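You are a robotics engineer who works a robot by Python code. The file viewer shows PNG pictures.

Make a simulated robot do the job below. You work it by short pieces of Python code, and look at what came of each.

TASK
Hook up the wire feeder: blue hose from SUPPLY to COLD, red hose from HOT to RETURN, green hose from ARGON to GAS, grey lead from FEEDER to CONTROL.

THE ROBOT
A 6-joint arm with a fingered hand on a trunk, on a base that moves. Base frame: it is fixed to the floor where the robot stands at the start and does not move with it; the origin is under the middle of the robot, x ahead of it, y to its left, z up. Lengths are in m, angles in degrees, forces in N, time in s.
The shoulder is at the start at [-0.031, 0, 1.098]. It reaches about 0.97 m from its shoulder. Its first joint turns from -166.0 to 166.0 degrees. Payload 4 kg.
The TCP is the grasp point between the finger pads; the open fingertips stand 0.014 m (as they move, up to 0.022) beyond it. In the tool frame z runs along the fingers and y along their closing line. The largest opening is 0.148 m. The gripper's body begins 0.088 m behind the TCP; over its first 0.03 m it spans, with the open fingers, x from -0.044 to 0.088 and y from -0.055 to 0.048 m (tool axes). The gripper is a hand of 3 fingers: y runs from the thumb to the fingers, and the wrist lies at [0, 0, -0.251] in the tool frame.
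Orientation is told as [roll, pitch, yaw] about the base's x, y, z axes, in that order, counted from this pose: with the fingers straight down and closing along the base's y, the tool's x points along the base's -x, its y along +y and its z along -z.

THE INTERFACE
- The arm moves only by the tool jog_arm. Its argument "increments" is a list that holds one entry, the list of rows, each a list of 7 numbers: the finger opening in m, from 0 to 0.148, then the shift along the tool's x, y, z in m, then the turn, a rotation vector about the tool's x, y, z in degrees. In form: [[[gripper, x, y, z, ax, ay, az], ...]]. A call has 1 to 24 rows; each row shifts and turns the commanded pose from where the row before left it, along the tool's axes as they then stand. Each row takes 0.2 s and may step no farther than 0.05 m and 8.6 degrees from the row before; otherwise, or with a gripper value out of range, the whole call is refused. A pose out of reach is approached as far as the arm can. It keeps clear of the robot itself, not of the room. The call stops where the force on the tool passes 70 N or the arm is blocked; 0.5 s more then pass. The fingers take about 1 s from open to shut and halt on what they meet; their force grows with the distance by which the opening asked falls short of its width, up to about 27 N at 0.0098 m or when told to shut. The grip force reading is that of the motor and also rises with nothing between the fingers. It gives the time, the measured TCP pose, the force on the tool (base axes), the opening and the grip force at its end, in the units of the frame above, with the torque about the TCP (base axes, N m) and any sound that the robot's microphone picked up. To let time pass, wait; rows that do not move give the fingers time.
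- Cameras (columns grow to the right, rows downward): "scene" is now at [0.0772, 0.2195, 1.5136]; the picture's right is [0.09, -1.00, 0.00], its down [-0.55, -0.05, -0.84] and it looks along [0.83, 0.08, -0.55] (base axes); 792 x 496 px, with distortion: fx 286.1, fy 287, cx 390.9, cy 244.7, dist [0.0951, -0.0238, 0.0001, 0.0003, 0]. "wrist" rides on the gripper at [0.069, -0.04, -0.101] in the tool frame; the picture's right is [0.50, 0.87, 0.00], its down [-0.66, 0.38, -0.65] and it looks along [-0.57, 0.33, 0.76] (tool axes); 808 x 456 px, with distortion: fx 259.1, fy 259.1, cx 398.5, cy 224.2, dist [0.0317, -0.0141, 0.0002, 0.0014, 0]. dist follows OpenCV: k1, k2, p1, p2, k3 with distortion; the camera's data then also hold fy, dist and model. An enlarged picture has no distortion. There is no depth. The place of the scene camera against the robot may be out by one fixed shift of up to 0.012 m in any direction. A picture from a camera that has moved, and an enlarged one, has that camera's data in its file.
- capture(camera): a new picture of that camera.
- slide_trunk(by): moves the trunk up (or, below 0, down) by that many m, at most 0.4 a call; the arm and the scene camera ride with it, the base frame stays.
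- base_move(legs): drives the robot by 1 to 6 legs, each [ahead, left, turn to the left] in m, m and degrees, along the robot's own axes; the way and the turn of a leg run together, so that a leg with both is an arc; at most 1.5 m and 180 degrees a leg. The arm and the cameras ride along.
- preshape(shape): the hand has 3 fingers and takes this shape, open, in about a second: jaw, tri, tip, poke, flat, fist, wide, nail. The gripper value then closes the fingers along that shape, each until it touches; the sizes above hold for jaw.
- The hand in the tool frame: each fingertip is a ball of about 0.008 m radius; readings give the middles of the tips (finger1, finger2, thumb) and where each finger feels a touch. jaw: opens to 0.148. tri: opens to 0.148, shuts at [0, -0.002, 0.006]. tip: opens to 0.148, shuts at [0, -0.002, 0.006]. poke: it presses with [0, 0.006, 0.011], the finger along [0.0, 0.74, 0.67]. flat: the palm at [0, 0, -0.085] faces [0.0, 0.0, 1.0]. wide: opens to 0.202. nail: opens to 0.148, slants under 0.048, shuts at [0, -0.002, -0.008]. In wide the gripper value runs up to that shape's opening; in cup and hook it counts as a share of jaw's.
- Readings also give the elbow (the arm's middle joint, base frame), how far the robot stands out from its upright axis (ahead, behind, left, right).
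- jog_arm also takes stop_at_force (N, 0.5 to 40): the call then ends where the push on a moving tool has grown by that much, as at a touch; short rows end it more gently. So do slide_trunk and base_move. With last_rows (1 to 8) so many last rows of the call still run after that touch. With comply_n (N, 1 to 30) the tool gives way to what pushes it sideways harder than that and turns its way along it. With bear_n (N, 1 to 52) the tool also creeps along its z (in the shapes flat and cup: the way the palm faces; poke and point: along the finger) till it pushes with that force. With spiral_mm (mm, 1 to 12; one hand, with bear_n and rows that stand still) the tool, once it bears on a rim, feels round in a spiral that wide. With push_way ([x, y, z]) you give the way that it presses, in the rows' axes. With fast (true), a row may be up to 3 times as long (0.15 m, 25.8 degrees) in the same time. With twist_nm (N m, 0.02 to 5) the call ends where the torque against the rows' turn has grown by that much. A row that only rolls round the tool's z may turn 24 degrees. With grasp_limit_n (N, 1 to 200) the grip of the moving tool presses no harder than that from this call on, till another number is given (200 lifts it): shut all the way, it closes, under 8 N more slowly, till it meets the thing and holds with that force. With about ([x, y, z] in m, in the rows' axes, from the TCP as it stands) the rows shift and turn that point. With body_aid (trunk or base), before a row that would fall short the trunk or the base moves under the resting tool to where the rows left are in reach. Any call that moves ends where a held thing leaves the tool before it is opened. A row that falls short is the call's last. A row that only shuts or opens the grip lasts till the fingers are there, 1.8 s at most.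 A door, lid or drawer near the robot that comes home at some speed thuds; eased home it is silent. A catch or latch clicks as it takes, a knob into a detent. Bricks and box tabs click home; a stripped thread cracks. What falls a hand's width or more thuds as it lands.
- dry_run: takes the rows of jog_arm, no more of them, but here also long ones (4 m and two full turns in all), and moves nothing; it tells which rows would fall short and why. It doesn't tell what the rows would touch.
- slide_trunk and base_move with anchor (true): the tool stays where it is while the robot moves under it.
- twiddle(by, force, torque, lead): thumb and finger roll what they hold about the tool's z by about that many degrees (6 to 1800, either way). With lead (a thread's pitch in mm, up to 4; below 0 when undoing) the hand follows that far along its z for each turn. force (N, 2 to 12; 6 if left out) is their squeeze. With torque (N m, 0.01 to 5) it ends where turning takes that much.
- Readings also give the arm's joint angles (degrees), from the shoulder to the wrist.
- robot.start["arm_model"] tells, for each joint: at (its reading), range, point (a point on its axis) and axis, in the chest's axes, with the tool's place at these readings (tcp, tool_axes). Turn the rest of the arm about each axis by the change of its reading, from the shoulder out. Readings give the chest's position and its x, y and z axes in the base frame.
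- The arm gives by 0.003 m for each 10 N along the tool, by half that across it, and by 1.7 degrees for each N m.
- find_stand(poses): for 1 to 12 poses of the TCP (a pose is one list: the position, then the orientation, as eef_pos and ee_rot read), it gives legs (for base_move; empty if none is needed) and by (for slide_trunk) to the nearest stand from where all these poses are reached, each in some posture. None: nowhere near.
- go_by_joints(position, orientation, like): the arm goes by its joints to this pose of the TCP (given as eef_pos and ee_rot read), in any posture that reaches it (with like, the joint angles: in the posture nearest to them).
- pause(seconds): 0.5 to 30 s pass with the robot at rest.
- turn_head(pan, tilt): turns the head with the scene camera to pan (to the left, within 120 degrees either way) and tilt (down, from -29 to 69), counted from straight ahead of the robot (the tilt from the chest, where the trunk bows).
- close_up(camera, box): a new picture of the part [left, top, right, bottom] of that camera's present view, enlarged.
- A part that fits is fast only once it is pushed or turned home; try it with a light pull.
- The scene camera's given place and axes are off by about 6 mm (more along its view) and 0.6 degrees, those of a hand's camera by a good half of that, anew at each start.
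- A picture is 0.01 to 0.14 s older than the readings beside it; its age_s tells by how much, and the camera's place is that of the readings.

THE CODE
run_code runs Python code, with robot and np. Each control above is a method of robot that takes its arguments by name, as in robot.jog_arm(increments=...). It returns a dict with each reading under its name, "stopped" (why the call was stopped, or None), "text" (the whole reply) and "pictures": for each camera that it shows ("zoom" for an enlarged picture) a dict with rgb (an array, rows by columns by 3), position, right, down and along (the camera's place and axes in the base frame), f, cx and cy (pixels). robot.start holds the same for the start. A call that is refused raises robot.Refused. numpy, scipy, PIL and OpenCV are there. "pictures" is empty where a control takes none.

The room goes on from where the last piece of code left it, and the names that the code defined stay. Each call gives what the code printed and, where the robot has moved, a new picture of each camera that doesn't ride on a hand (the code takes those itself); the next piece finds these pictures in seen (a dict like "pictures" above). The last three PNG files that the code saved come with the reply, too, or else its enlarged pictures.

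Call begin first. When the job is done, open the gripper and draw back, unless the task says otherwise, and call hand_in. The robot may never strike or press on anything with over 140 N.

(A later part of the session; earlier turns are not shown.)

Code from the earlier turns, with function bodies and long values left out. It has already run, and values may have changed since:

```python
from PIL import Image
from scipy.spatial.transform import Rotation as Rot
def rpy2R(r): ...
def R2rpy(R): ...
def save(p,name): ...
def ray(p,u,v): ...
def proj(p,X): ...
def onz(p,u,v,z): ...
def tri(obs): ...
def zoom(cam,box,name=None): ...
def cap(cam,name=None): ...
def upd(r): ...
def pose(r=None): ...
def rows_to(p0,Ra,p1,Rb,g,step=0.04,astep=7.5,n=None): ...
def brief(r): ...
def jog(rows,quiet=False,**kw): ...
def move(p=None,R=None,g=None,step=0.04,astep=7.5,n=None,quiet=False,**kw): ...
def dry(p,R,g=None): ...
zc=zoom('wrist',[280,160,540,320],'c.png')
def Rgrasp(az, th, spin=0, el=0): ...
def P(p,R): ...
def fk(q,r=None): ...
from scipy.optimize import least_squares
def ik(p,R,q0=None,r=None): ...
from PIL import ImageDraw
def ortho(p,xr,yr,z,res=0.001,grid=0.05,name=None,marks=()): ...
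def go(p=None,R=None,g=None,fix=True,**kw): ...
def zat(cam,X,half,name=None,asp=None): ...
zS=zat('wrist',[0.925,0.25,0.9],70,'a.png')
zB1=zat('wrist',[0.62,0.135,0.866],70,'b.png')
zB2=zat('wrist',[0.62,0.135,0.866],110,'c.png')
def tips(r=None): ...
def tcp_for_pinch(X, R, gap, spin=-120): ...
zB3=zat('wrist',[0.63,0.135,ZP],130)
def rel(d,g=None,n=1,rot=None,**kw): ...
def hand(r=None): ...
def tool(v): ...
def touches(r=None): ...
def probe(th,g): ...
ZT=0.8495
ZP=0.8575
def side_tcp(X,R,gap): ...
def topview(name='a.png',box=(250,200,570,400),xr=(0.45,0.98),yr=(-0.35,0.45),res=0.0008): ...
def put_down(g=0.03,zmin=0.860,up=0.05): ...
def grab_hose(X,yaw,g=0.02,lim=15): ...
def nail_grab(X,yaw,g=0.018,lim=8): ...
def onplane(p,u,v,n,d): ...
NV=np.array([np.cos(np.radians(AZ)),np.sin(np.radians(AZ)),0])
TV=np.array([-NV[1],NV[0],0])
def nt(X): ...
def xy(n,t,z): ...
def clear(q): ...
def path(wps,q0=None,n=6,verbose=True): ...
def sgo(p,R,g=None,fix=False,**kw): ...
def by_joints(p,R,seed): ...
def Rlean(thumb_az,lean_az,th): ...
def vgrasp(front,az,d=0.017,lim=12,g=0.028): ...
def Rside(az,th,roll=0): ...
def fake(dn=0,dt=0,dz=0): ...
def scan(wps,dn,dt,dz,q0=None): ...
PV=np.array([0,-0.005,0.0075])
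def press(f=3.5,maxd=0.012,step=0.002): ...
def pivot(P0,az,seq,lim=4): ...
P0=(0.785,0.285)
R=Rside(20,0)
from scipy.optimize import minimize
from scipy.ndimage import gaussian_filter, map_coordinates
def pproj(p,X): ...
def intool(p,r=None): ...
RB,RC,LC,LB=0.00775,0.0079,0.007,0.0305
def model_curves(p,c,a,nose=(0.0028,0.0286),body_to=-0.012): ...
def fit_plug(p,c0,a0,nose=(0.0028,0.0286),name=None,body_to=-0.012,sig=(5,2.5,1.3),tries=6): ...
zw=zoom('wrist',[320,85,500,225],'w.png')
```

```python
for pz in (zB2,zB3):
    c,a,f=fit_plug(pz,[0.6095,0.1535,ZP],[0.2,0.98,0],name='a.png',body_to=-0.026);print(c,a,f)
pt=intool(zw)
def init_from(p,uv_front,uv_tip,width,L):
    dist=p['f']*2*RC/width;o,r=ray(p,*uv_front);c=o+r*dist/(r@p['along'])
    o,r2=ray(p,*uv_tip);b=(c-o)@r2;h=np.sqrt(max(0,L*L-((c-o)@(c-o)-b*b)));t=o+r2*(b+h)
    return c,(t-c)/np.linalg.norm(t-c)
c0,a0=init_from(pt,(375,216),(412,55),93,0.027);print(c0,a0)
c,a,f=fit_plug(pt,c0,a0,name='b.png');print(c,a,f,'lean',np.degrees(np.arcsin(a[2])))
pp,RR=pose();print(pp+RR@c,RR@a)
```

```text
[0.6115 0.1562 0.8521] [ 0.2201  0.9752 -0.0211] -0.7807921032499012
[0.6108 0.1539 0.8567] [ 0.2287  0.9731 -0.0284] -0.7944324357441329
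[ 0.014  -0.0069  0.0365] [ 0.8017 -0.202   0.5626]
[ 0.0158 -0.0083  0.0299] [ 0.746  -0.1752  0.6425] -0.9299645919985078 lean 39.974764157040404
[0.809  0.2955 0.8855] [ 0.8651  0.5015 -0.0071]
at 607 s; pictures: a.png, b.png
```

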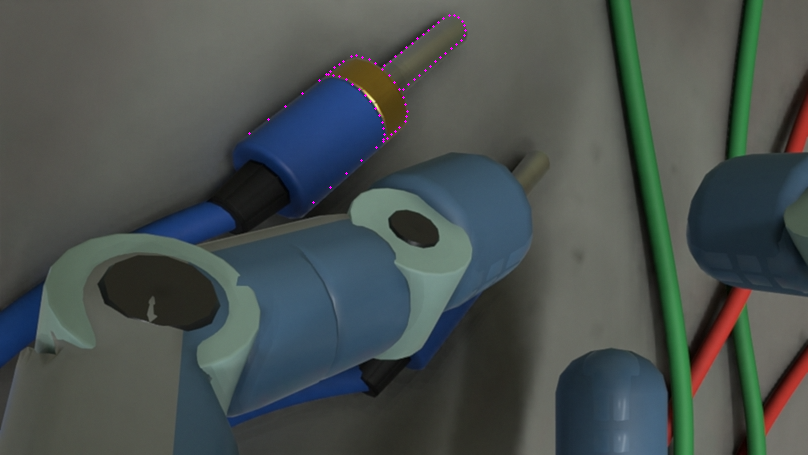

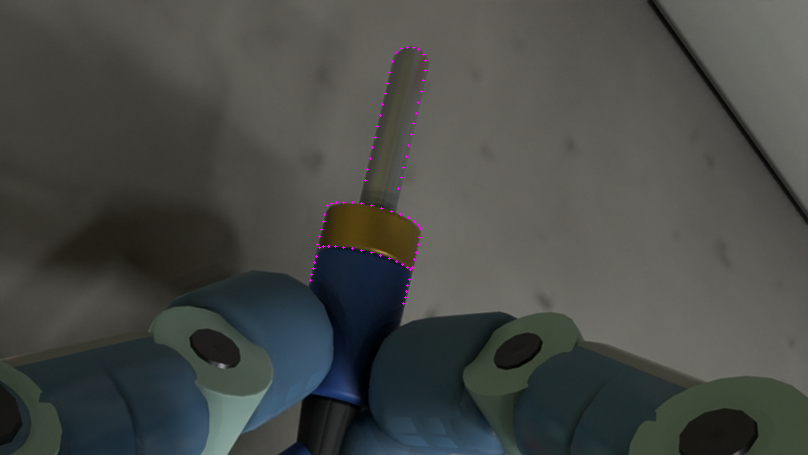

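```python
c_t=c+0.002*(pt['position']-c)/np.linalg.norm(pt['position']-c);a_t=a.copy()
def align(R,a_t,dirw):
    v=R@a_t;ax=np.cross(v,dirw);s_=np.linalg.norm(ax)
    return R if s_<1e-9 else Rot.from_rotvec(ax/s_*np.arctan2(s_,v@dirw)).as_matrix()@R
S=np.array([0.916,0.204,0.904])
Ri=align(pose()[1],a_t,NV)
def at_gap(S,gap,R,L=0.0286): return S-NV*(gap+L)-R@c_t
W=[(at_gap(S,0.06,Ri)+0.04*TV+[0,0,0.005],Ri),(at_gap(S,0.02,Ri),Ri),(at_gap(S,-0.028,Ri),Ri)]
if path(W):
    move(*W[0],step=0.01,astep=4);hand();zA=zat('wrist',S,70,'a.png')
    move(*W[1],step=0.01,astep=4);hand();zB=zoom('wrist',[320,50,520,200],'b.png')
```

```text
[0.792 0.228 0.92 ] [-33.   7. 100. -59.  47. 164.] err 0.000 min|J6| 31 clear 0.088 
[0.836 0.193 0.915] [-26.   9.  97. -56.  42. 157.] err 0.000 min|J6| 42 clear 0.066 
[0.884 0.199 0.915] [-23.  15.  87. -52.  42. 150.] err 0.000 min|J6| 42 clear 0.018 
t 607.7 pos [0.787, 0.2583, 0.9107] rot [12.1, 41.7, -161.6] F [-0.6, 0.2, 0.5] T [-0.02, 0.0, 0.03] gap 0.0009 gf 0.0 J [-32.5, 5.6, 0.0, 103.9, -59.7, 36.3, 155.6] STOP: stopped in row 4: the held thing left the tool; the commanded pose is now the measured one
tips [[0.0061, 0.0043, 0.0052], [-0.0081, 0.0038, 0.006], [-0.0003, -0.0085, 0.0057]] touch []
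t 610.0 pos [0.8363, 0.192, 0.9137] rot [12.2, 41.6, -174.8] F [-0.4, 0.0, 0.3] T [-0.01, -0.05, 0.04] gap 0.0 gf 14.1 J [-25.4, 8.9, 0.0, 97.0, -56.3, 41.3, 156.8]  
tips [[0.0036, 0.0038, 0.0056], [-0.0049, 0.0036, 0.0061], [-0.0001, -0.0063, 0.0057]] touch []
at 610 s; pictures: scene, a.png, b.png
```

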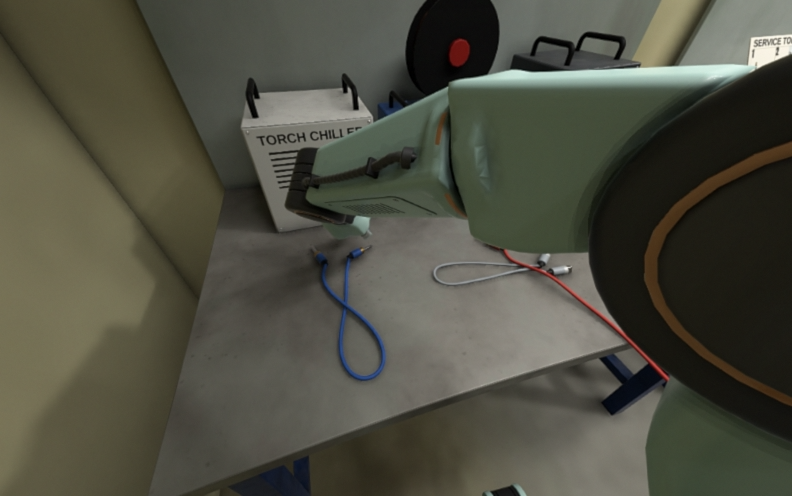

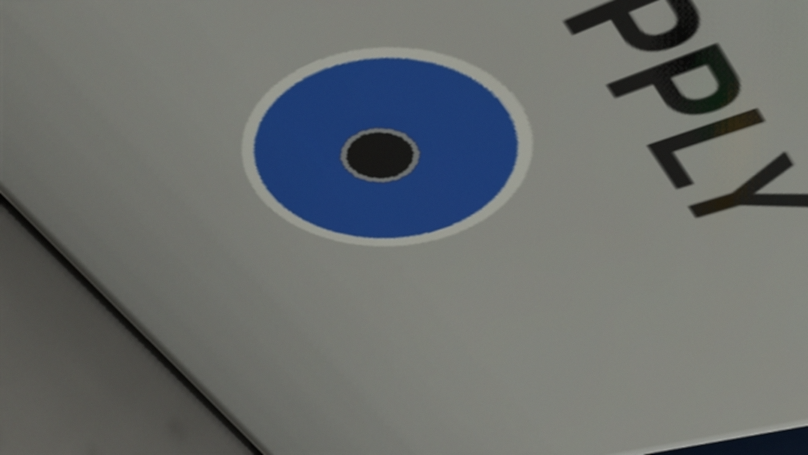

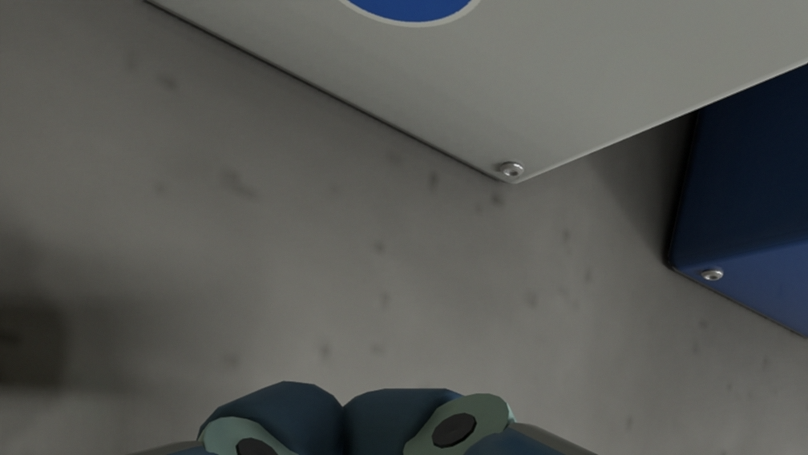

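```python
rel([-0.03,0,0.05],0.0,n=3)
r=upd(robot.slide_trunk(by=0.08,anchor=True));print(r['chest position'])
jog([[0.1,0,0,0,0,0,0]]*3,quiet=True)
V=[]
sgo(xy(0.80,0.10,1.10),Rside(7,55,0),0.1);V.append(cap('wrist','a.png'))
sgo(xy(0.80,-0.10,1.12),Rside(7,55,0),0.1);V.append(cap('wrist','b.png'))
```

```text
t 611.1 pos [0.8072, 0.1916, 0.9621] rot [12.2, 41.7, -174.7] F [-0.1, -0.1, 0.0] T [0.0, 0.01, -0.01] gap 0.0 gf 14.2 J [-28.4, 2.7, 0.0, 97.8, -52.9, 46.7, 153.0]  
[0.1944, -0.0164, 0.9828]
t 615.7 pos [0.7816, 0.196, 1.1022] rot [-0.3, 55.3, -173.2] F [1.1, 0.5, -0.1] T [-0.01, 0.03, 0.01] gap 0.0976 gf 0.0 J [-24.5, -6.6, 0.0, 109.3, -62.6, 25.2, 160.3]  
t 617.3 pos [0.8071, -0.0049, 1.1195] rot [0.0, 54.6, -172.9] F [0.2, -0.6, 0.1] T [-0.04, -0.02, 0.0] gap 0.0977 gf 0.0 J [11.3, -10.7, 0.0, 109.8, 36.3, 18.2, 50.3]
at 617 s; pictures: scene, a.png, b.png
```

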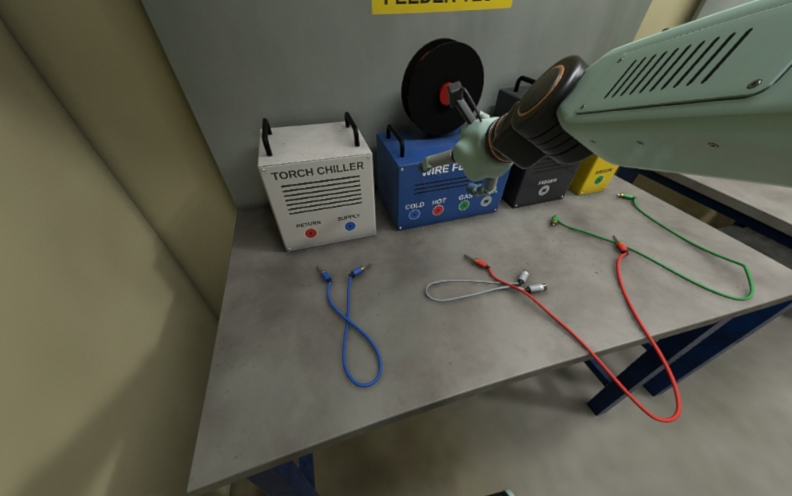

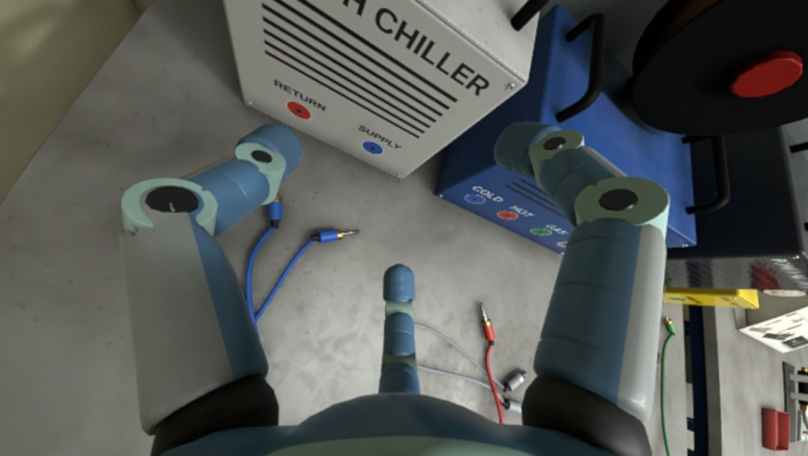

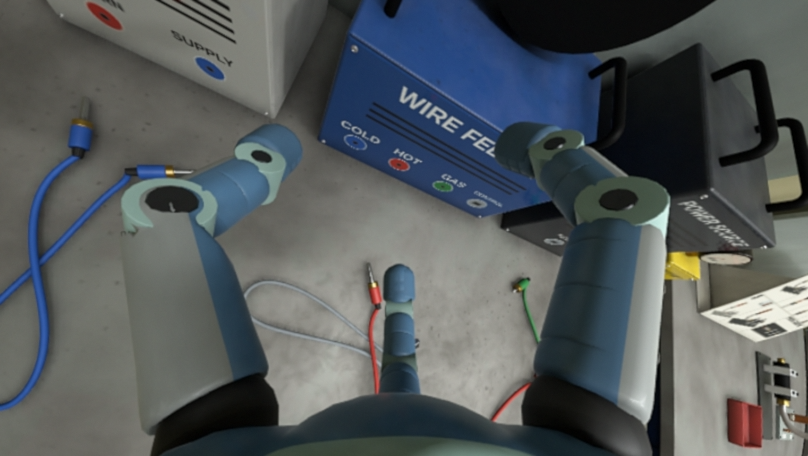

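```python
from scipy import ndimage as ndi
SOCK={'RETURN':np.array([0.905,0.303,0.902]),'SUPPLY':np.array([0.916,0.204,0.902]),'COLD':np.array([0.94,0.025,0.902]),'HOT':np.array([0.949,-0.044,0.902]),'GAS':np.array([0.958,-0.122,0.902]),'CONTROL':np.array([0.967,-0.19,0.902])}
OBS={k:[] for k in SOCK}
def find_hole(p,X,rad=0.012,thr=0.5):
    u,v=pproj(p,X);d=(X-p['position'])@p['along'];rp=p['f']*rad/d
    g=gaussian_filter(p['rgb'].astype(float).max(2),1.0);H,W=g.shape
    if not(5<u<W-5 and 5<v<H-5): return None
    yy,xx=np.mgrid[:H,:W];m=(xx-u)**2+(yy-v)**2<rp*rp
    lo=np.percentile(g[m],1);hi=np.median(g[m]);lab,n=ndi.label((g<lo+thr*(hi-lo))&m);best=None
    for i in range(1,n+1):
        k=lab==i;A=k.sum()*(d/p['f'])**2*1e6
        if 6<A<70:
            cy,cx=ndi.center_of_mass(k);e=np.hypot(cx-u,cy-v)
            if best is None or e<best[0]: best=(e,cx,cy,A)
    return best and best[1:]
def look_sockets(names,sheet=None):
    p=cap('wrist');ims=[]
    for k in names:
        u,v=proj(p,SOCK[k])[0]
        if not(15<u<793 and 12<v<444): continue
        z=zat('wrist',SOCK[k],68);h=find_hole(z,SOCK[k])
        if h:
            OBS[k].append((z,h[0],h[1]));im=Image.fromarray(z['rgb']);ImageDraw.Draw(im).ellipse([h[0]-2,h[1]-2,h[0]+2,h[1]+2],fill=(255,0,255))
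            ims.append(np.array(im.crop((h[0]-80,h[1]-80,h[0]+80,h[1]+80))))
    return ims
ims=look_sockets(SOCK);HV=[]
for n_,t_,z_,th in [(0.86,0.0,1.16,45),(0.86,-0.14,1.16,45),(0.84,-0.12,0.98,50),(0.84,0.12,0.98,45)]:
    sgo(xy(n_,t_,z_),Rside(7 if t_<0.1 else 15,th,0),0.1);ims+=look_sockets(SOCK)
    if z_>1.1: HV.append(zat('wrist',xy(1.0,-0.075,1.05),110,'ab'[len(HV)]+'.png'))
while len(ims)%6: ims.append(ims[0]*0)
Image.fromarray(np.vstack([np.hstack(ims[i:i+6]) for i in range(0,len(ims),6)])).save('c.png')
for k in OBS:
    if len(OBS[k])>1: X,e=tri(OBS[k]);print(k,X,nt(X),e)
```

```text
t 618.5 pos [0.8535, 0.1136, 1.1611] rot [0.2, 45.1, -173.0] F [-0.4, -0.4, -0.4] T [0.0, 0.0, 0.01] gap 0.0977 gf 0.1 J [-7.7, 0.6, 0.0, 83.5, -10.3, 39.6, 102.0]  
t 619.7 pos [0.8684, -0.0378, 1.158] rot [-0.3, 45.3, -173.1] F [0.1, -0.2, 0.1] T [0.01, -0.01, 0.0] gap 0.0977 gf 0.0 J [15.5, 1.8, 0.0, 82.7, 20.6, 41.3, 65.6]  
t 621.1 pos [0.8502, -0.0184, 0.9791] rot [0.0, 49.7, -173.0] F [1.0, 0.2, 0.1] T [0.02, -0.01, -0.01] gap 0.0977 gf 0.1 J [11.8, 4.9, 0.0, 111.9, 78.5, 10.6, 5.9]  
t 623.1 pos [0.815, 0.2202, 0.9788] rot [0.2, 45.1, -164.8] F [-0.5, -0.2, 0.3] T [0.02, -0.02, -0.03] gap 0.0977 gf 0.1 J [-19.2, 6.9, 0.0, 106.4, -45.8, 14.7, 139.6]  
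RETURN [0.9126 0.3069 0.9004] [0.9432 0.1934 0.9004] [0.0017, 0.0012, 0.0007, 0.001]
SUPPLY [0.9227 0.2055 0.9021] [0.9409 0.0915 0.9021] [0.002, 0.004, 0.0092, 0.0036]
COLD [0.9383 0.0279 0.9143] [ 0.9347 -0.0866  0.9143] [0.0046, 0.0031, 0.0027, 0.003, 0.0078]
HOT [ 0.9508 -0.0392  0.9075] [ 0.9389 -0.1548  0.9075] [0.0052, 0.0012, 0.002, 0.0044, 0.009]
GAS [ 0.9684 -0.1346  0.8767] [ 0.9448 -0.2516  0.8767] [0.0036, 0.0052, 0.006, 0.0059]
CONTROL [ 0.9892 -0.2199  0.8566] [ 0.9551 -0.3389  0.8566] [0.0019, 0.0019]
at 623 s; pictures: scene, a.png, b.png, c.png
```

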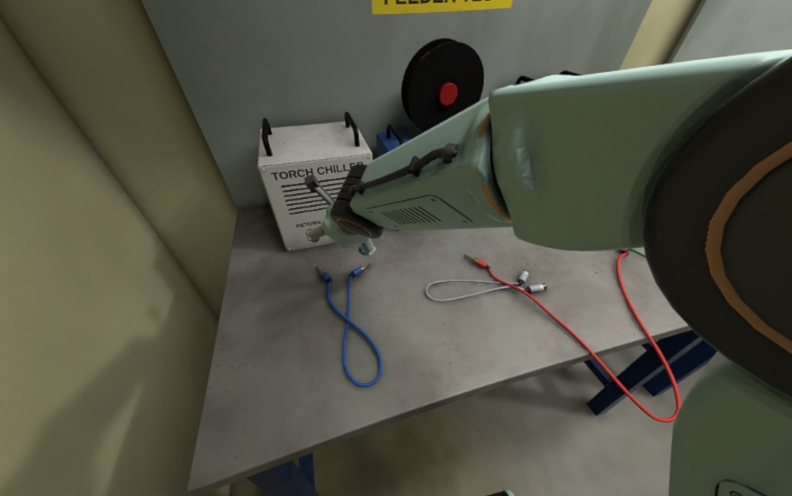

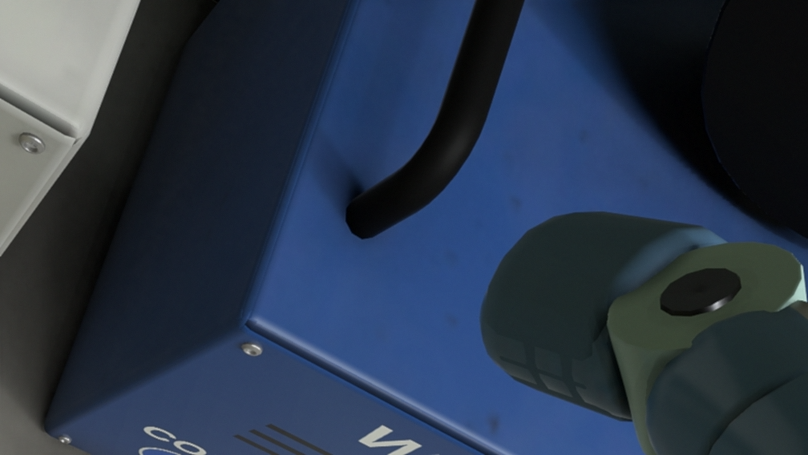

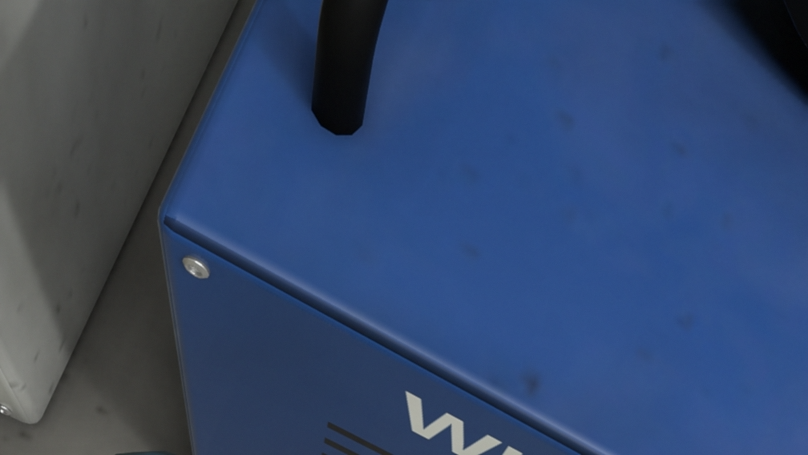

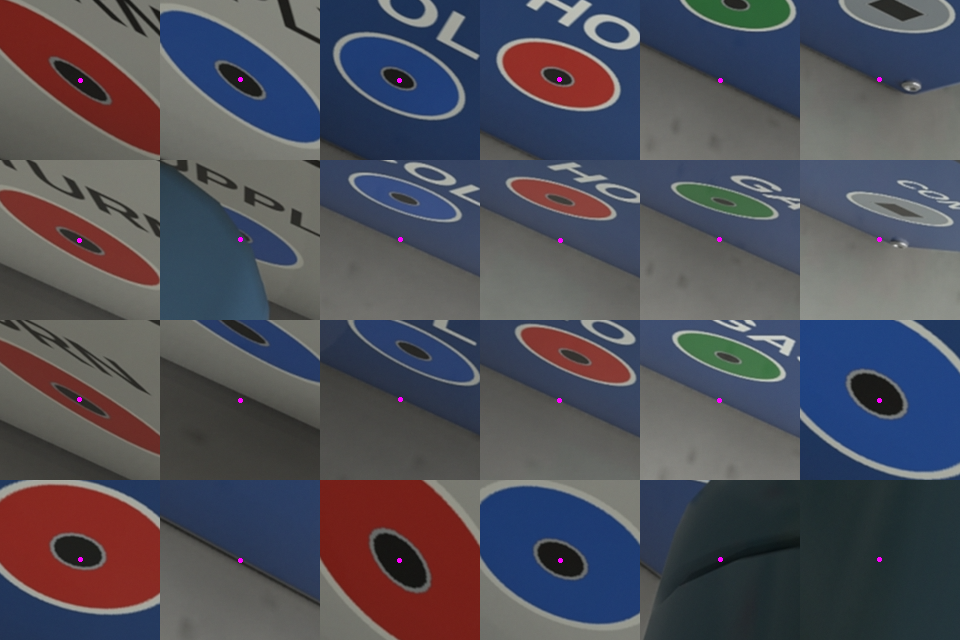

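```python
fix={'SUPPLY':[(0,0),None,(6,-68),(0,0)],'COLD':[(0,0),(4,-41),(13,-49),(-2,-6),None],'HOT':[(-2,-3),(0,-39),(15,-44),(-2,-8),None],'GAS':[(15,-77),(5,-40),(8,-43),None],'CONTROL':[(16,-70),(20,-30)],'RETURN':[(0,0)]*4}
for k in fix:
    OBS[k]=[(o[0],o[1]+f[0],o[2]+f[1]) for o,f in zip(OBS[k],fix[k]) if f is not None]
OBS['SUPPLY'].append((zA,380,155))
for k in OBS:
    X,e=tri(OBS[k]);SOCK[k]=X;print(k,X,nt(X),e)
F,e=tri([(HV[0],360,216),(HV[1],338,116),(V[0],561,116)]);print('foot',nt(F),e)
print('screw',nt(tri([(HV[0],251,349),(HV[1],196,267)])[0]))
tF=nt(F)[1]
for p,uv in [(V[0],(596,95)),(V[0],(598,55)),(V[0],(598,22)),(HV[0],(458,125)),(HV[0],(480,60)),(HV[0],(497,2))]:
    print(nt(onplane(p,*uv,TV,tF)))
```

```text
RETURN [0.9126 0.3069 0.9004] [0.9432 0.1934 0.9004] [0.0017, 0.0012, 0.0007, 0.001]
SUPPLY [0.927  0.2078 0.8989] [0.9455 0.0933 0.8989] [0.0015, 0.0008, 0.0015, 0.001]
COLD [0.9545 0.0298 0.8967] [ 0.951  -0.0867  0.8967] [0.0011, 0.0007, 0.0002, 0.0005]
HOT [ 0.9644 -0.0399  0.8971] [ 0.9524 -0.1572  0.8971] [0.0009, 0.0005, 0.0003, 0.0004]
GAS [ 0.9774 -0.1204  0.8946] [ 0.9555 -0.2386  0.8946] [0.0008, 0.0012, 0.0004]
CONTROL [ 0.9884 -0.1921  0.8929] [ 0.9576 -0.3111  0.8929] [0.0007, 0.0007]
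foot [ 0.9945 -0.0606  1.0506] [0.0015, 0.0018, 0.0013]
screw [ 0.9494 -0.0468  1.0389]
[ 0.9965 -0.0606  1.086 ]
[ 1.051  -0.0606  1.0846]
[ 1.1042 -0.0606  1.0816]
[ 1.008  -0.0606  1.0841]
[ 1.0275 -0.0606  1.0837]
[ 1.0462 -0.0606  1.082 ]
at 623 s; pictures: none, as the robot has not moved
```

```python
for k,uv in [('RETURN',(484,424)),('COLD',(269.5,377)),('HOT',(210,364)),('GAS',(139.5,349)),('CONTROL',(74.5,335))]: OBS[k].append((zc,*uv))
OBS['SUPPLY'].append((zS,368,316));OBS['RETURN'].append((zS,441,93))
for k,uv in [('RETURN',(298.5,110.5)),('SUPPLY',(372.5,147.5)),('COLD',(475.5,199)),('HOT',(508,215))]: pass
EX={'tipn':[(zB1,473,109),(zB2,452,85)],'tipf':[(zB1,559,211),(zB2,529,209)],'rear':[(zB1,283,244),(zB2,270,238)]}
def corr(p,x=None):
    x=CAL if x is None else x
    A=np.stack([p['right'],p['down'],p['along']],1);B=A@Rot.from_rotvec(np.radians(x[3:6])).as_matrix();q=dict(p)
    q['position']=p['position']+A@x[:3]*0.001;q['right'],q['down'],q['along']=B.T;return q
def ba(show=True):
    keys=list(OBS);ek=list(EX)
    def f(x):
        res=[x[:3]/3,x[3:6]/0.35];Pn=x[6:].reshape(-1,3)
        for i,k in enumerate(keys+ek):
            for p,u,v in (OBS[k] if k in OBS else EX[k]):
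                o,r=ray(corr(p,x),u,v);d=Pn[i]-o;e=d-(d@r)*r;res.append(e/np.hypot(0.0006,0.003*np.linalg.norm(d)))
        z=Pn[:len(keys),2];res.append((z-z.mean())/0.001);res.append((Pn[len(keys):,2]-ZP)/0.001)
        return np.concatenate(res)
    x0=np.r_[np.zeros(6),np.concatenate([SOCK[k] for k in keys]+[tri(EX[k])[0] for k in ek])]
    o=least_squares(f,x0,x_scale=np.r_[np.ones(3),0.1*np.ones(3),0.001*np.ones(len(x0)-6)])
    sd=np.sqrt(np.diag(np.linalg.inv(o.jac.T@o.jac)));print('cal',o.x[:6],'sd',sd[:6],'rms',np.sqrt(np.mean(o.fun**2)))
    for i,k in enumerate(keys): SOCK[k]=o.x[6+3*i:9+3*i];print(k,SOCK[k],nt(SOCK[k]))
    return o.x[:6]
CAL=ba()
F,e=tri([(corr(HV[0]),360,216),(corr(HV[1]),338,116),(corr(V[0]),561,116)]);print('foot',nt(F),e)
for p,uv in [(V[0],(596,95)),(V[0],(598,22)),(HV[0],(458,125)),(HV[0],(497,2))]:
    print(nt(onplane(corr(p),*uv,TV,nt(F)[1])))
```

```text
cal [-0.1096 -0.0959 -0.8684 -0.1422  0.0927  0.1892] sd [1.3427 1.5501 1.8965 0.1403 0.1177 0.1663] rms 0.3750137400856191
RETURN [0.9137 0.3068 0.8994] [0.9443 0.1931 0.8994]
SUPPLY [0.9274 0.207  0.8992] [0.9457 0.0925 0.8992]
COLD [0.9535 0.0292 0.8991] [ 0.9499 -0.0873  0.8991]
HOT [ 0.9633 -0.0405  0.8991] [ 0.9512 -0.1576  0.8991]
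GAS [ 0.9749 -0.1198  0.8991] [ 0.953  -0.2377  0.8991]
CONTROL [ 0.9842 -0.1893  0.8991] [ 0.9538 -0.3079  0.8991]
foot [ 0.9939 -0.0614  1.0515] [0.0016, 0.0015, 0.0012]
[ 0.9955 -0.0614  1.0869]
[ 1.1023 -0.0614  1.0827]
[ 1.0077 -0.0614  1.0847]
[ 1.0456 -0.0614  1.0828]
at 623 s; pictures: none, as the robot has not moved
```

```python
H0=xy(1.0,-0.0614,1.084)
AZ=8.1;NV=np.array([np.cos(np.radians(AZ)),np.sin(np.radians(AZ)),0]);TV=np.array([-NV[1],NV[0],0])
for k in SOCK: print(k,nt(SOCK[k]))
print('handle',nt(H0))
BOX=[((0.947,0.02,0.8),(1.3,0.27,1.13)),((0.947,-0.38,0.8),(1.3,-0.055,1.09)),((0.947,-0.66,0.8),(1.3,-0.42,1.24)),((0.947,-0.85,0.8),(1.3,-0.66,1.12)),((1.02,-0.33,0.8),(1.3,-0.12,1.30)),((-1,0.46,0),(2,1,3)),((0.48,-0.95,0.7),(1.3,0.37,ZT))]
sgo(xy(0.83,-0.05,1.1),Rside(8,45),0.0)
r=upd(robot.slide_trunk(by=0.12,anchor=True));print(r['chest position'],r['stopped'])
tH=nt(H0)[1]
W=[(xy(0.93,tH,1.15),Rside(AZ,42)),(xy(1.025,tH,1.125),Rside(AZ,42)),(xy(1.025,tH,1.09),Rside(AZ,42)),(xy(1.025,tH,1.095),Rside(AZ,58))]
if path(W):
    go(*W[0],fix=False);go(*W[1])
    r=press(3,0.04,0.003);brief(r);hand();print([nt(x) for x in tips()],[x is not None and nt(x) for x in touches()])
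    cap('wrist','w.png');rel([0,0,0.04],n=3)
```

```text
RETURN [0.9478 0.1749 0.8994]
SUPPLY [0.9473 0.0743 0.8992]
COLD [ 0.9481 -0.1055  0.8991]
HOT [ 0.948  -0.1758  0.8991]
GAS [ 0.9483 -0.2559  0.8991]
CONTROL [ 0.9477 -0.3261  0.8991]
handle [ 0.9986 -0.0806  1.084 ]
t 624.6 pos [0.831, 0.0679, 1.103] rot [-0.4, 44.8, -172.0] F [-0.2, 0.1, 0.3] T [-0.01, -0.01, -0.04] gap 0.0664 gf 0.1 J [-0.4, -3.2, 0.0, 97.7, 1.6, 28.8, 88.1]  
[0.1988, -0.0153, 1.1028] None
[0.932 0.051 1.15 ] [ 3. 18. 83.  6. 29. 82.] err 0.000 min|J6| 12 clear 0.112 
[1.026 0.065 1.125] [ 2. 35. 57.  4. 37. 84.] err 0.000 min|J6| 30 clear 0.034 
[1.026 0.065 1.09 ] [ 2. 36. 61.  5. 32. 84.] err 0.000 min|J6| 32 clear 0.034 
[1.026 0.065 1.095] [ 2. 31. 79. 47.  5. 41.] err 0.000 min|J6| 5 clear 0.020 
t 628.8 pos [0.9322, 0.0487, 1.1517] rot [0.2, 42.1, -172.1] F [-0.9, -0.4, -0.2] T [-0.01, -0.05, 0.04] gap 0.0 gf 13.6 J [2.8, 17.4, 0.0, 83.3, 5.6, 28.5, 82.4]  
t 630.6 pos [1.0266, 0.0649, 1.1275] rot [0.0, 42.0, -171.9] F [0.0, 0.1, -0.5] T [-0.02, -0.01, 0.04] gap 0.0 gf 14.1 J [2.1, 35.1, 0.0, 56.9, 4.1, 37.2, 84.5]  
t 633.0 pos [1.0269, 0.0664, 1.1064] rot [0.0, 42.0, -171.9] F [-0.1, 0.0, 2.1] T [-0.01, 0.01, 0.04] gap 0.0 gf 13.7 J [1.9, 35.7, 0.0, 59.2, 4.1, 34.4, 84.4] STOP: stopped in row 9: the force on the tool changed by as much as was asked; the commanded pose now lies on the row's line, as far along as the tool got
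tips [[0.0079, 0.0039, 0.0056], [-0.004, 0.0038, 0.0062], [-0.0009, -0.0051, 0.0061]] touch []
[array([ 1.0356, -0.0829,  1.1075]), array([ 1.0272, -0.0828,  1.0991]), array([ 1.0294, -0.0739,  1.1013])] []
t 634.1 pos [1.0258, 0.0653, 1.1461] rot [0.0, 42.0, -171.9] F [-0.1, -0.4, 1.7] T [-0.01, 0.0, 0.0] gap 0.0 gf 14.3 J [2.0, 34.8, 0.0, 54.3, 3.7, 40.1, 85.0]
at 634 s; pictures: scene, w.png
```

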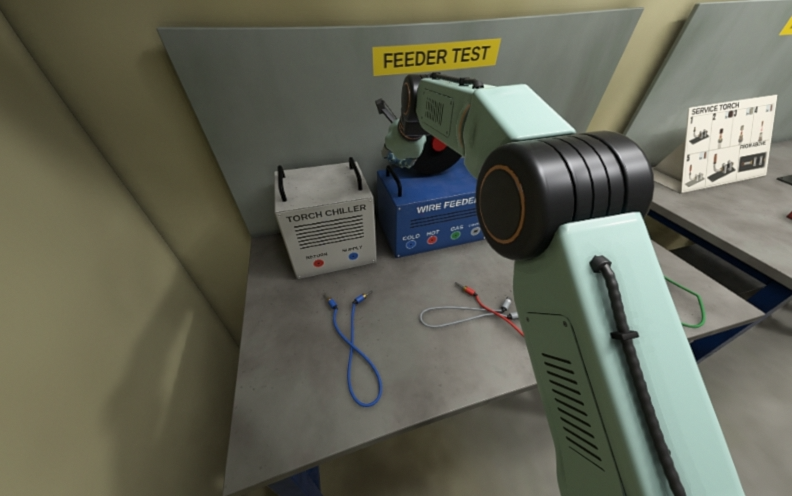

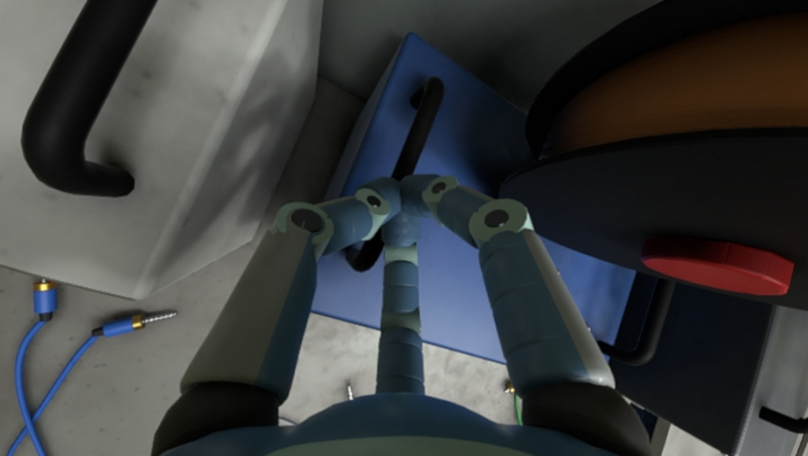

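```python
HZ=1.0893
sgo(xy(0.88,-0.03,1.16),Rside(AZ,35),0.05)
sgo([0.77,0.265,1.0],Rside(15,0),0.05)
sgo([0.775,0.268,0.935],Rside(15,0),0.05)
def look_plug(X,half=130,name='a.png',ext=0.06):
    zw=corr(zat('wrist',[X[0],X[1],ZP],half,'w.png'))
    ortho(zw,(X[0]-ext,X[0]+ext),(X[1]-ext,X[1]+ext),ZP,0.0002,0.01,name,marks=tips());return zw
zp=look_plug([0.80,0.265])
```

```text
t 635.4 pos [0.879, 0.0982, 1.1598] rot [-0.1, 35.1, -171.9] F [0.2, 0.5, -0.2] T [-0.01, 0.03, -0.02] gap 0.0488 gf 0.1 J [-3.6, 12.9, 0.0, 85.6, -3.0, 37.5, 93.9]  
t 637.3 pos [0.7676, 0.2629, 1.0001] rot [0.1, 0.2, -165.1] F [0.7, 0.1, 0.2] T [0.01, 0.0, 0.04] gap 0.0489 gf 0.0 J [-21.4, 32.4, 0.0, 73.3, -3.8, 65.9, 104.7]  
t 638.1 pos [0.7736, 0.2672, 0.9361] rot [0.0, -0.2, -165.2] F [0.5, 0.2, -0.8] T [-0.08, -0.02, -0.02] gap 0.0489 gf 0.1 J [-21.0, 37.9, 0.0, 74.3, -3.6, 59.9, 104.6]
at 638 s; pictures: scene, w.png, a.png
```

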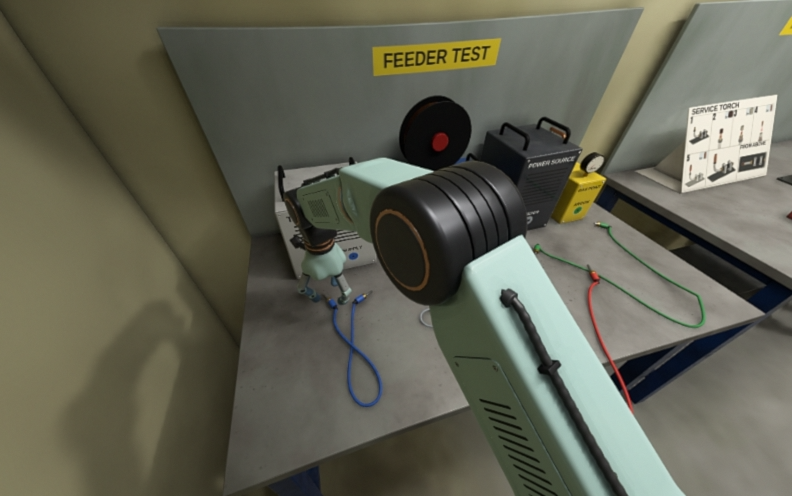

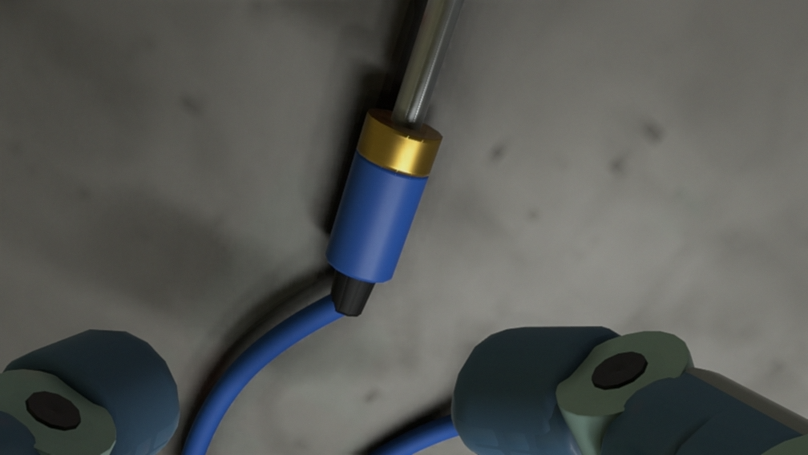

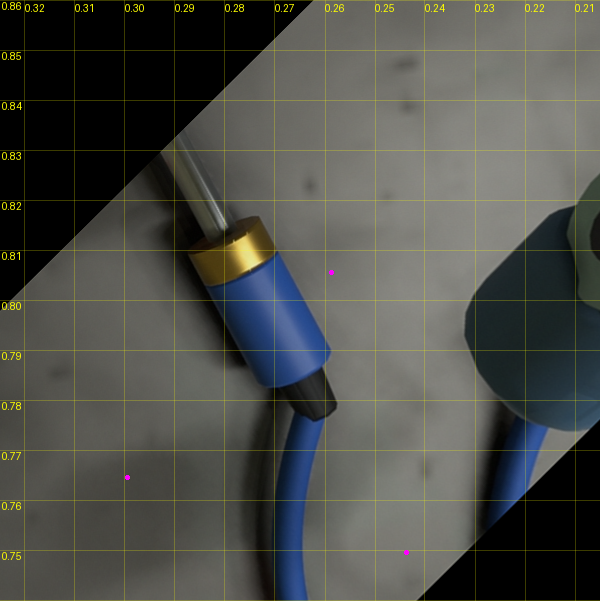

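```python
def run(W,step=0.012,astep=5,**kw):
    if not path(W,verbose=False): raise RuntimeError('path not ok')
    for p,R in W:
        r=move(p,R,step=step,astep=astep,quiet=True,**kw)
        if r['stopped']: brief(r);raise RuntimeError(r['stopped'])
    brief(r);return r
vgrasp((0.8128,0.2795),27.5,0.017)
rel([0,0,0.015],0.0,n=3);hand()
Rh=Rside(AZ,42)
run([([0.80,0.24,0.98],Rside(20,10)),(xy(0.86,-0.03,1.15),Rside(AZ,35)),(xy(0.96,tH,1.16)-Rh@PV,Rh),(xy(1.037,tH,1.135)-Rh@PV,Rh)]);hand()
zw=zoom('wrist',[300,60,520,280],'w.png');zat('scene',pose()[0],45,'b.png');
```

```text
t 639.7 pos [0.8, 0.267, 0.8866] rot [-0.1, -0.1, -152.4] F [0.7, 0.8, 0.5] T [0.01, 0.02, -0.01] gap 0.0257 gf 0.2 J [-19.7, 45.2, 0.0, 68.6, -3.5, 57.9, 90.5]  
t 642.5 pos [0.8009, 0.2682, 0.8663] rot [-0.1, 0.0, -152.5] F [-0.1, -0.9, 2.2] T [0.01, -0.03, 0.02] gap 0.027 gf 0.1 J [-19.6, 47.1, 0.0, 68.8, -3.6, 55.8, 90.6]  
[[0.8234 0.2672 0.8601]
 [0.7892 0.2502 0.8604]
 [0.7905 0.2879 0.8603]]
t 644.2 pos [0.8008, 0.268, 0.8661] rot [-0.2, 0.0, -152.5] F [-0.2, 0.5, 2.0] T [0.07, -0.02, -0.05] gap 0.0193 gf 12.2 J [-19.6, 47.1, 0.0, 68.8, -3.5, 55.8, 90.5]  
tips [[0.0094, 0.0069, 0.0026], [-0.013, 0.0096, 0.0051], [-0.001, -0.0177, 0.0055]] touch ['touch: [[0.0075, 0.0013, 0.0048], [-0.009, 0.0052, 0.0053], [0.0013, -0.0132, 0.0075]]']
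t 645.5 pos [0.8017, 0.2683, 0.8804] rot [-0.1, 0.0, -152.5] F [0.0, -0.1, 0.5] T [-0.01, 0.01, -0.03] gap 0.0041 gf 0.1 J [-19.7, 46.0, 0.0, 68.2, -3.5, 57.6, 90.5] STOP: stopped in row 3: the held thing left the tool; the commanded pose is now the measured one
tips [[0.0091, 0.0044, 0.0061], [-0.0107, 0.006, 0.0063], [0.0002, -0.0084, 0.006]] touch []
t 658.0 pos [1.0349, 0.0591, 1.1396] rot [0.2, 41.9, -172.1] F [-0.5, 0.5, -0.5] T [0.0, 0.03, -0.03] gap 0.0 gf 11.4 J [2.6, 36.6, 0.0, 51.9, 3.9, 40.9, 84.6]  
tips [[0.0057, 0.0039, 0.0067], [-0.0058, 0.0046, 0.0069], [-0.0004, -0.0055, 0.0056]] touch []
at 661 s; pictures: scene, w.png, b.png
```

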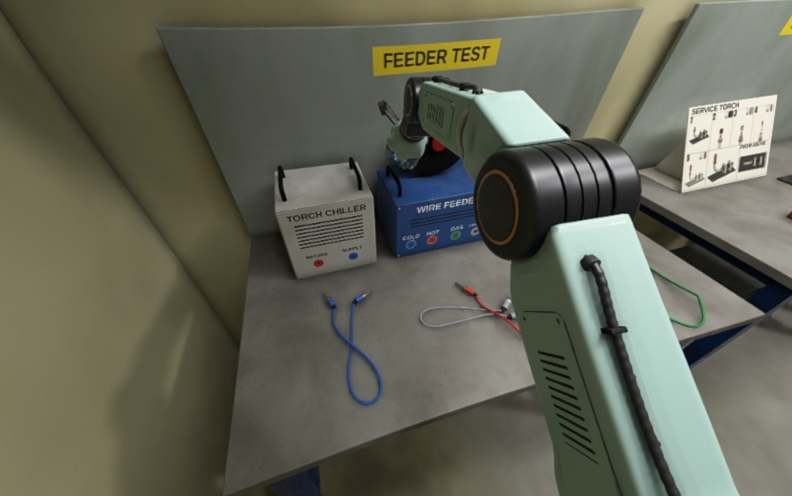

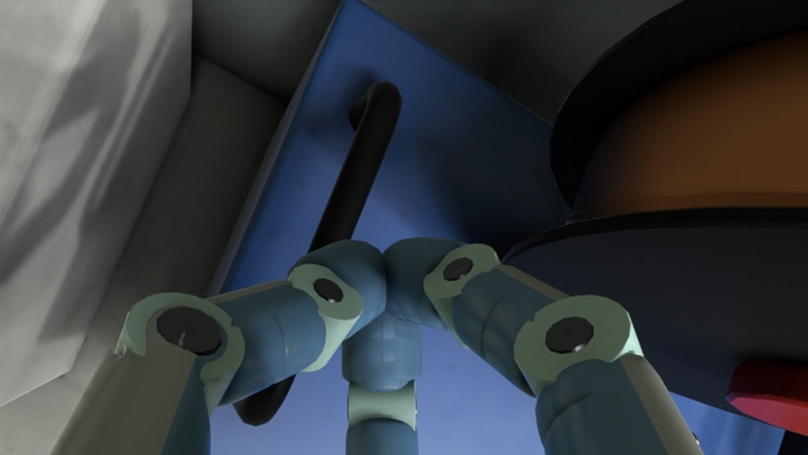

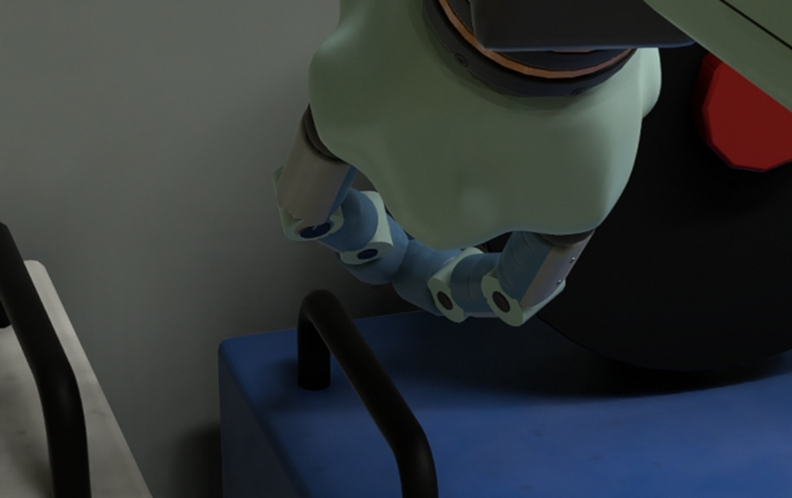

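```python
sgo(xy(0.88,-0.03,1.16),Rside(AZ,35),0.05)
sgo([0.77,0.265,1.0],Rside(25,0),0.05)
sgo([0.785,0.262,0.935],Rside(25,0),0.05)
zp=look_plug([0.80,0.272])
```

```text
t 664.4 pos [0.8736, 0.0926, 1.1597] rot [-0.1, 35.3, -171.8] F [-0.4, -0.2, -0.4] T [0.01, 0.01, -0.03] gap 0.0506 gf 0.0 J [-3.0, 11.9, 0.0, 87.2, -1.9, 36.7, 92.6]  
t 666.3 pos [0.7679, 0.2679, 0.9998] rot [0.2, 0.0, -155.2] F [-0.9, 0.2, -0.4] T [-0.02, -0.01, 0.02] gap 0.0507 gf 0.1 J [-21.7, 33.0, 0.0, 72.4, -3.7, 66.4, 94.9]  
t 667.1 pos [0.785, 0.2612, 0.9377] rot [-0.5, -0.2, -155.0] F [-0.5, 0.1, -0.7] T [-0.02, 0.02, -0.01] gap 0.0507 gf 0.1 J [-19.8, 38.7, 0.0, 72.3, -2.9, 60.8, 92.7]
at 667 s; pictures: scene, w.png, a.png
```

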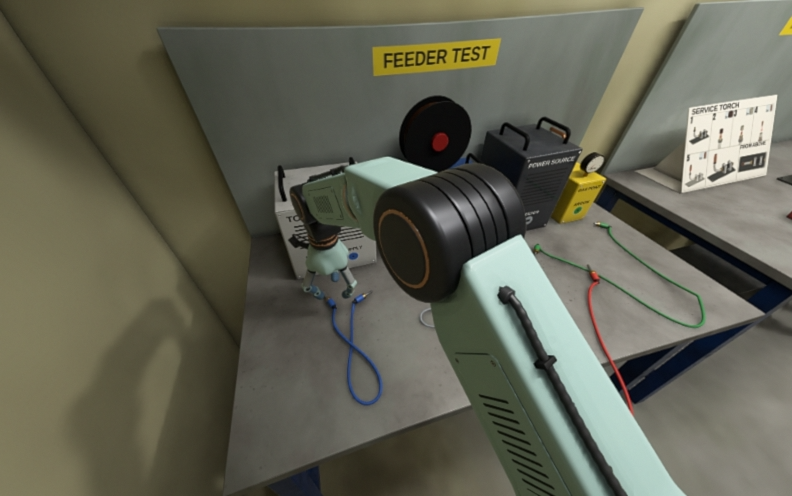

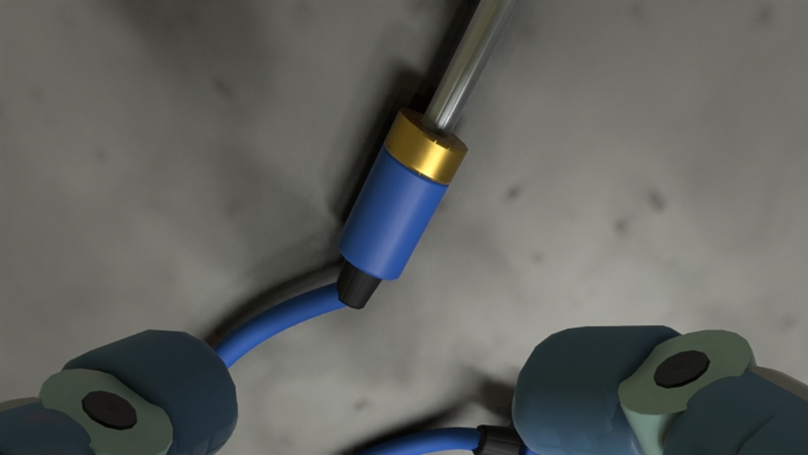

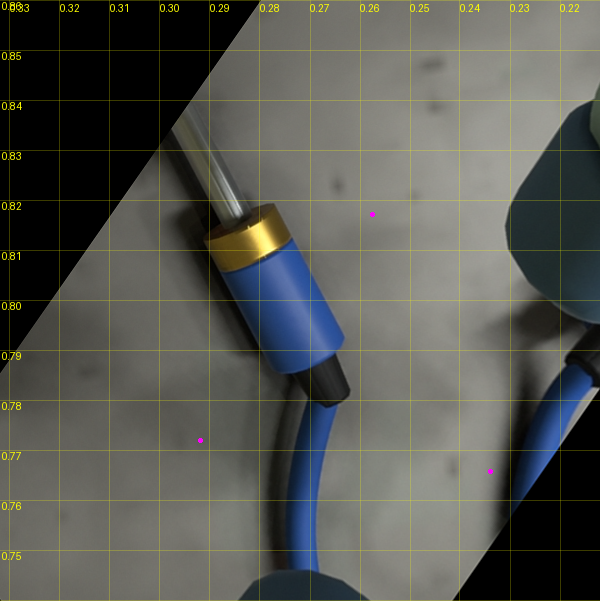

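```python
def vgrasp(front,az,d=0.0145,lim=12,g=0.028,roll=0):
    a=np.array([np.cos(np.radians(az)),np.sin(np.radians(az)),0])
    C=np.array([front[0],front[1],0.8585])-d*a
    R=Rside(az,0,roll);T=side_tcp(C,R,g)
    sgo(T+[0,0,0.018],R,g,fix=True)
    r=move(T+[0,0,-0.006],R,g,step=0.003,stop_at_force=4,quiet=True)
    for k in range(4):
        r=jog([[g]+tool([0,0,-0.001])+[0,0,0]]+[[g,0,0,0,0,0,0]]*2,quiet=True)
        if r['ft_force'][2]>6: break
    brief(r);print(tips())
    r=jog([[0.0,0,0,0,0,0,0]]*8,grasp_limit_n=lim,bear_n=6);hand()
    return r
def lift_check(h=0.015):
    r=jog([[0.0]+tool([0,0,0.003])+[0,0,0]]*int(round(h/0.003)));hand()
    if r['stopped'] or r['finger_gap']<0.01: raise RuntimeError('lost')
vgrasp((0.8155,0.2838),28)
lift_check()
zw=zoom('wrist',[300,100,510,260],'w.png')
```

```text
t 668.7 pos [0.8061, 0.2736, 0.8822] rot [0.2, 0.2, -152.2] F [0.0, 0.3, 0.3] T [0.03, -0.01, 0.04] gap 0.028 gf 0.0 J [-20.0, 46.7, 0.0, 66.5, -3.8, 58.4, 90.7]  
t 673.1 pos [0.8047, 0.2716, 0.8655] rot [0.2, 0.1, -151.7] F [-0.4, -0.9, 7.9] T [-0.06, 0.0, -0.02] gap 0.0284 gf 0.1 J [-19.8, 48.2, 0.0, 66.6, -3.8, 57.0, 90.3]  
[[0.8263 0.2713 0.8595]
 [0.7926 0.2537 0.8598]
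 [0.794  0.2908 0.8594]]
t 674.9 pos [0.8055, 0.2717, 0.8644] rot [-0.1, 0.0, -151.7] F [0.0, 1.3, 5.0] T [0.07, 0.04, 0.01] gap 0.022 gf 12.2 J [-19.7, 48.2, 0.0, 66.7, -3.4, 56.8, 90.0]  
tips [[0.0069, 0.0084, 0.0021], [-0.007, 0.0076, 0.002], [0.0002, -0.0179, 0.0046]] touch ['touch: [[0.0053, 0.0035, 0.003], [-0.0046, 0.0031, 0.0023], [0.0004, -0.0148, 0.0063]]']
t 676.2 pos [0.8042, 0.2726, 0.8775] rot [0.2, -0.1, -151.8] F [0.0, 0.6, -0.7] T [0.02, 0.02, -0.01] gap 0.0215 gf 12.1 J [-19.8, 47.1, 0.0, 66.5, -3.6, 58.1, 90.1]  
tips [[0.0069, 0.0084, 0.0021], [-0.007, 0.0073, 0.0021], [0.0002, -0.0179, 0.0046]] touch ['touch: [[0.0046, 0.0045, 0.0028], [-0.005, 0.0028, 0.0029], [0.0003, -0.0127, 0.0064]]']
at 676 s; pictures: scene, w.png
```

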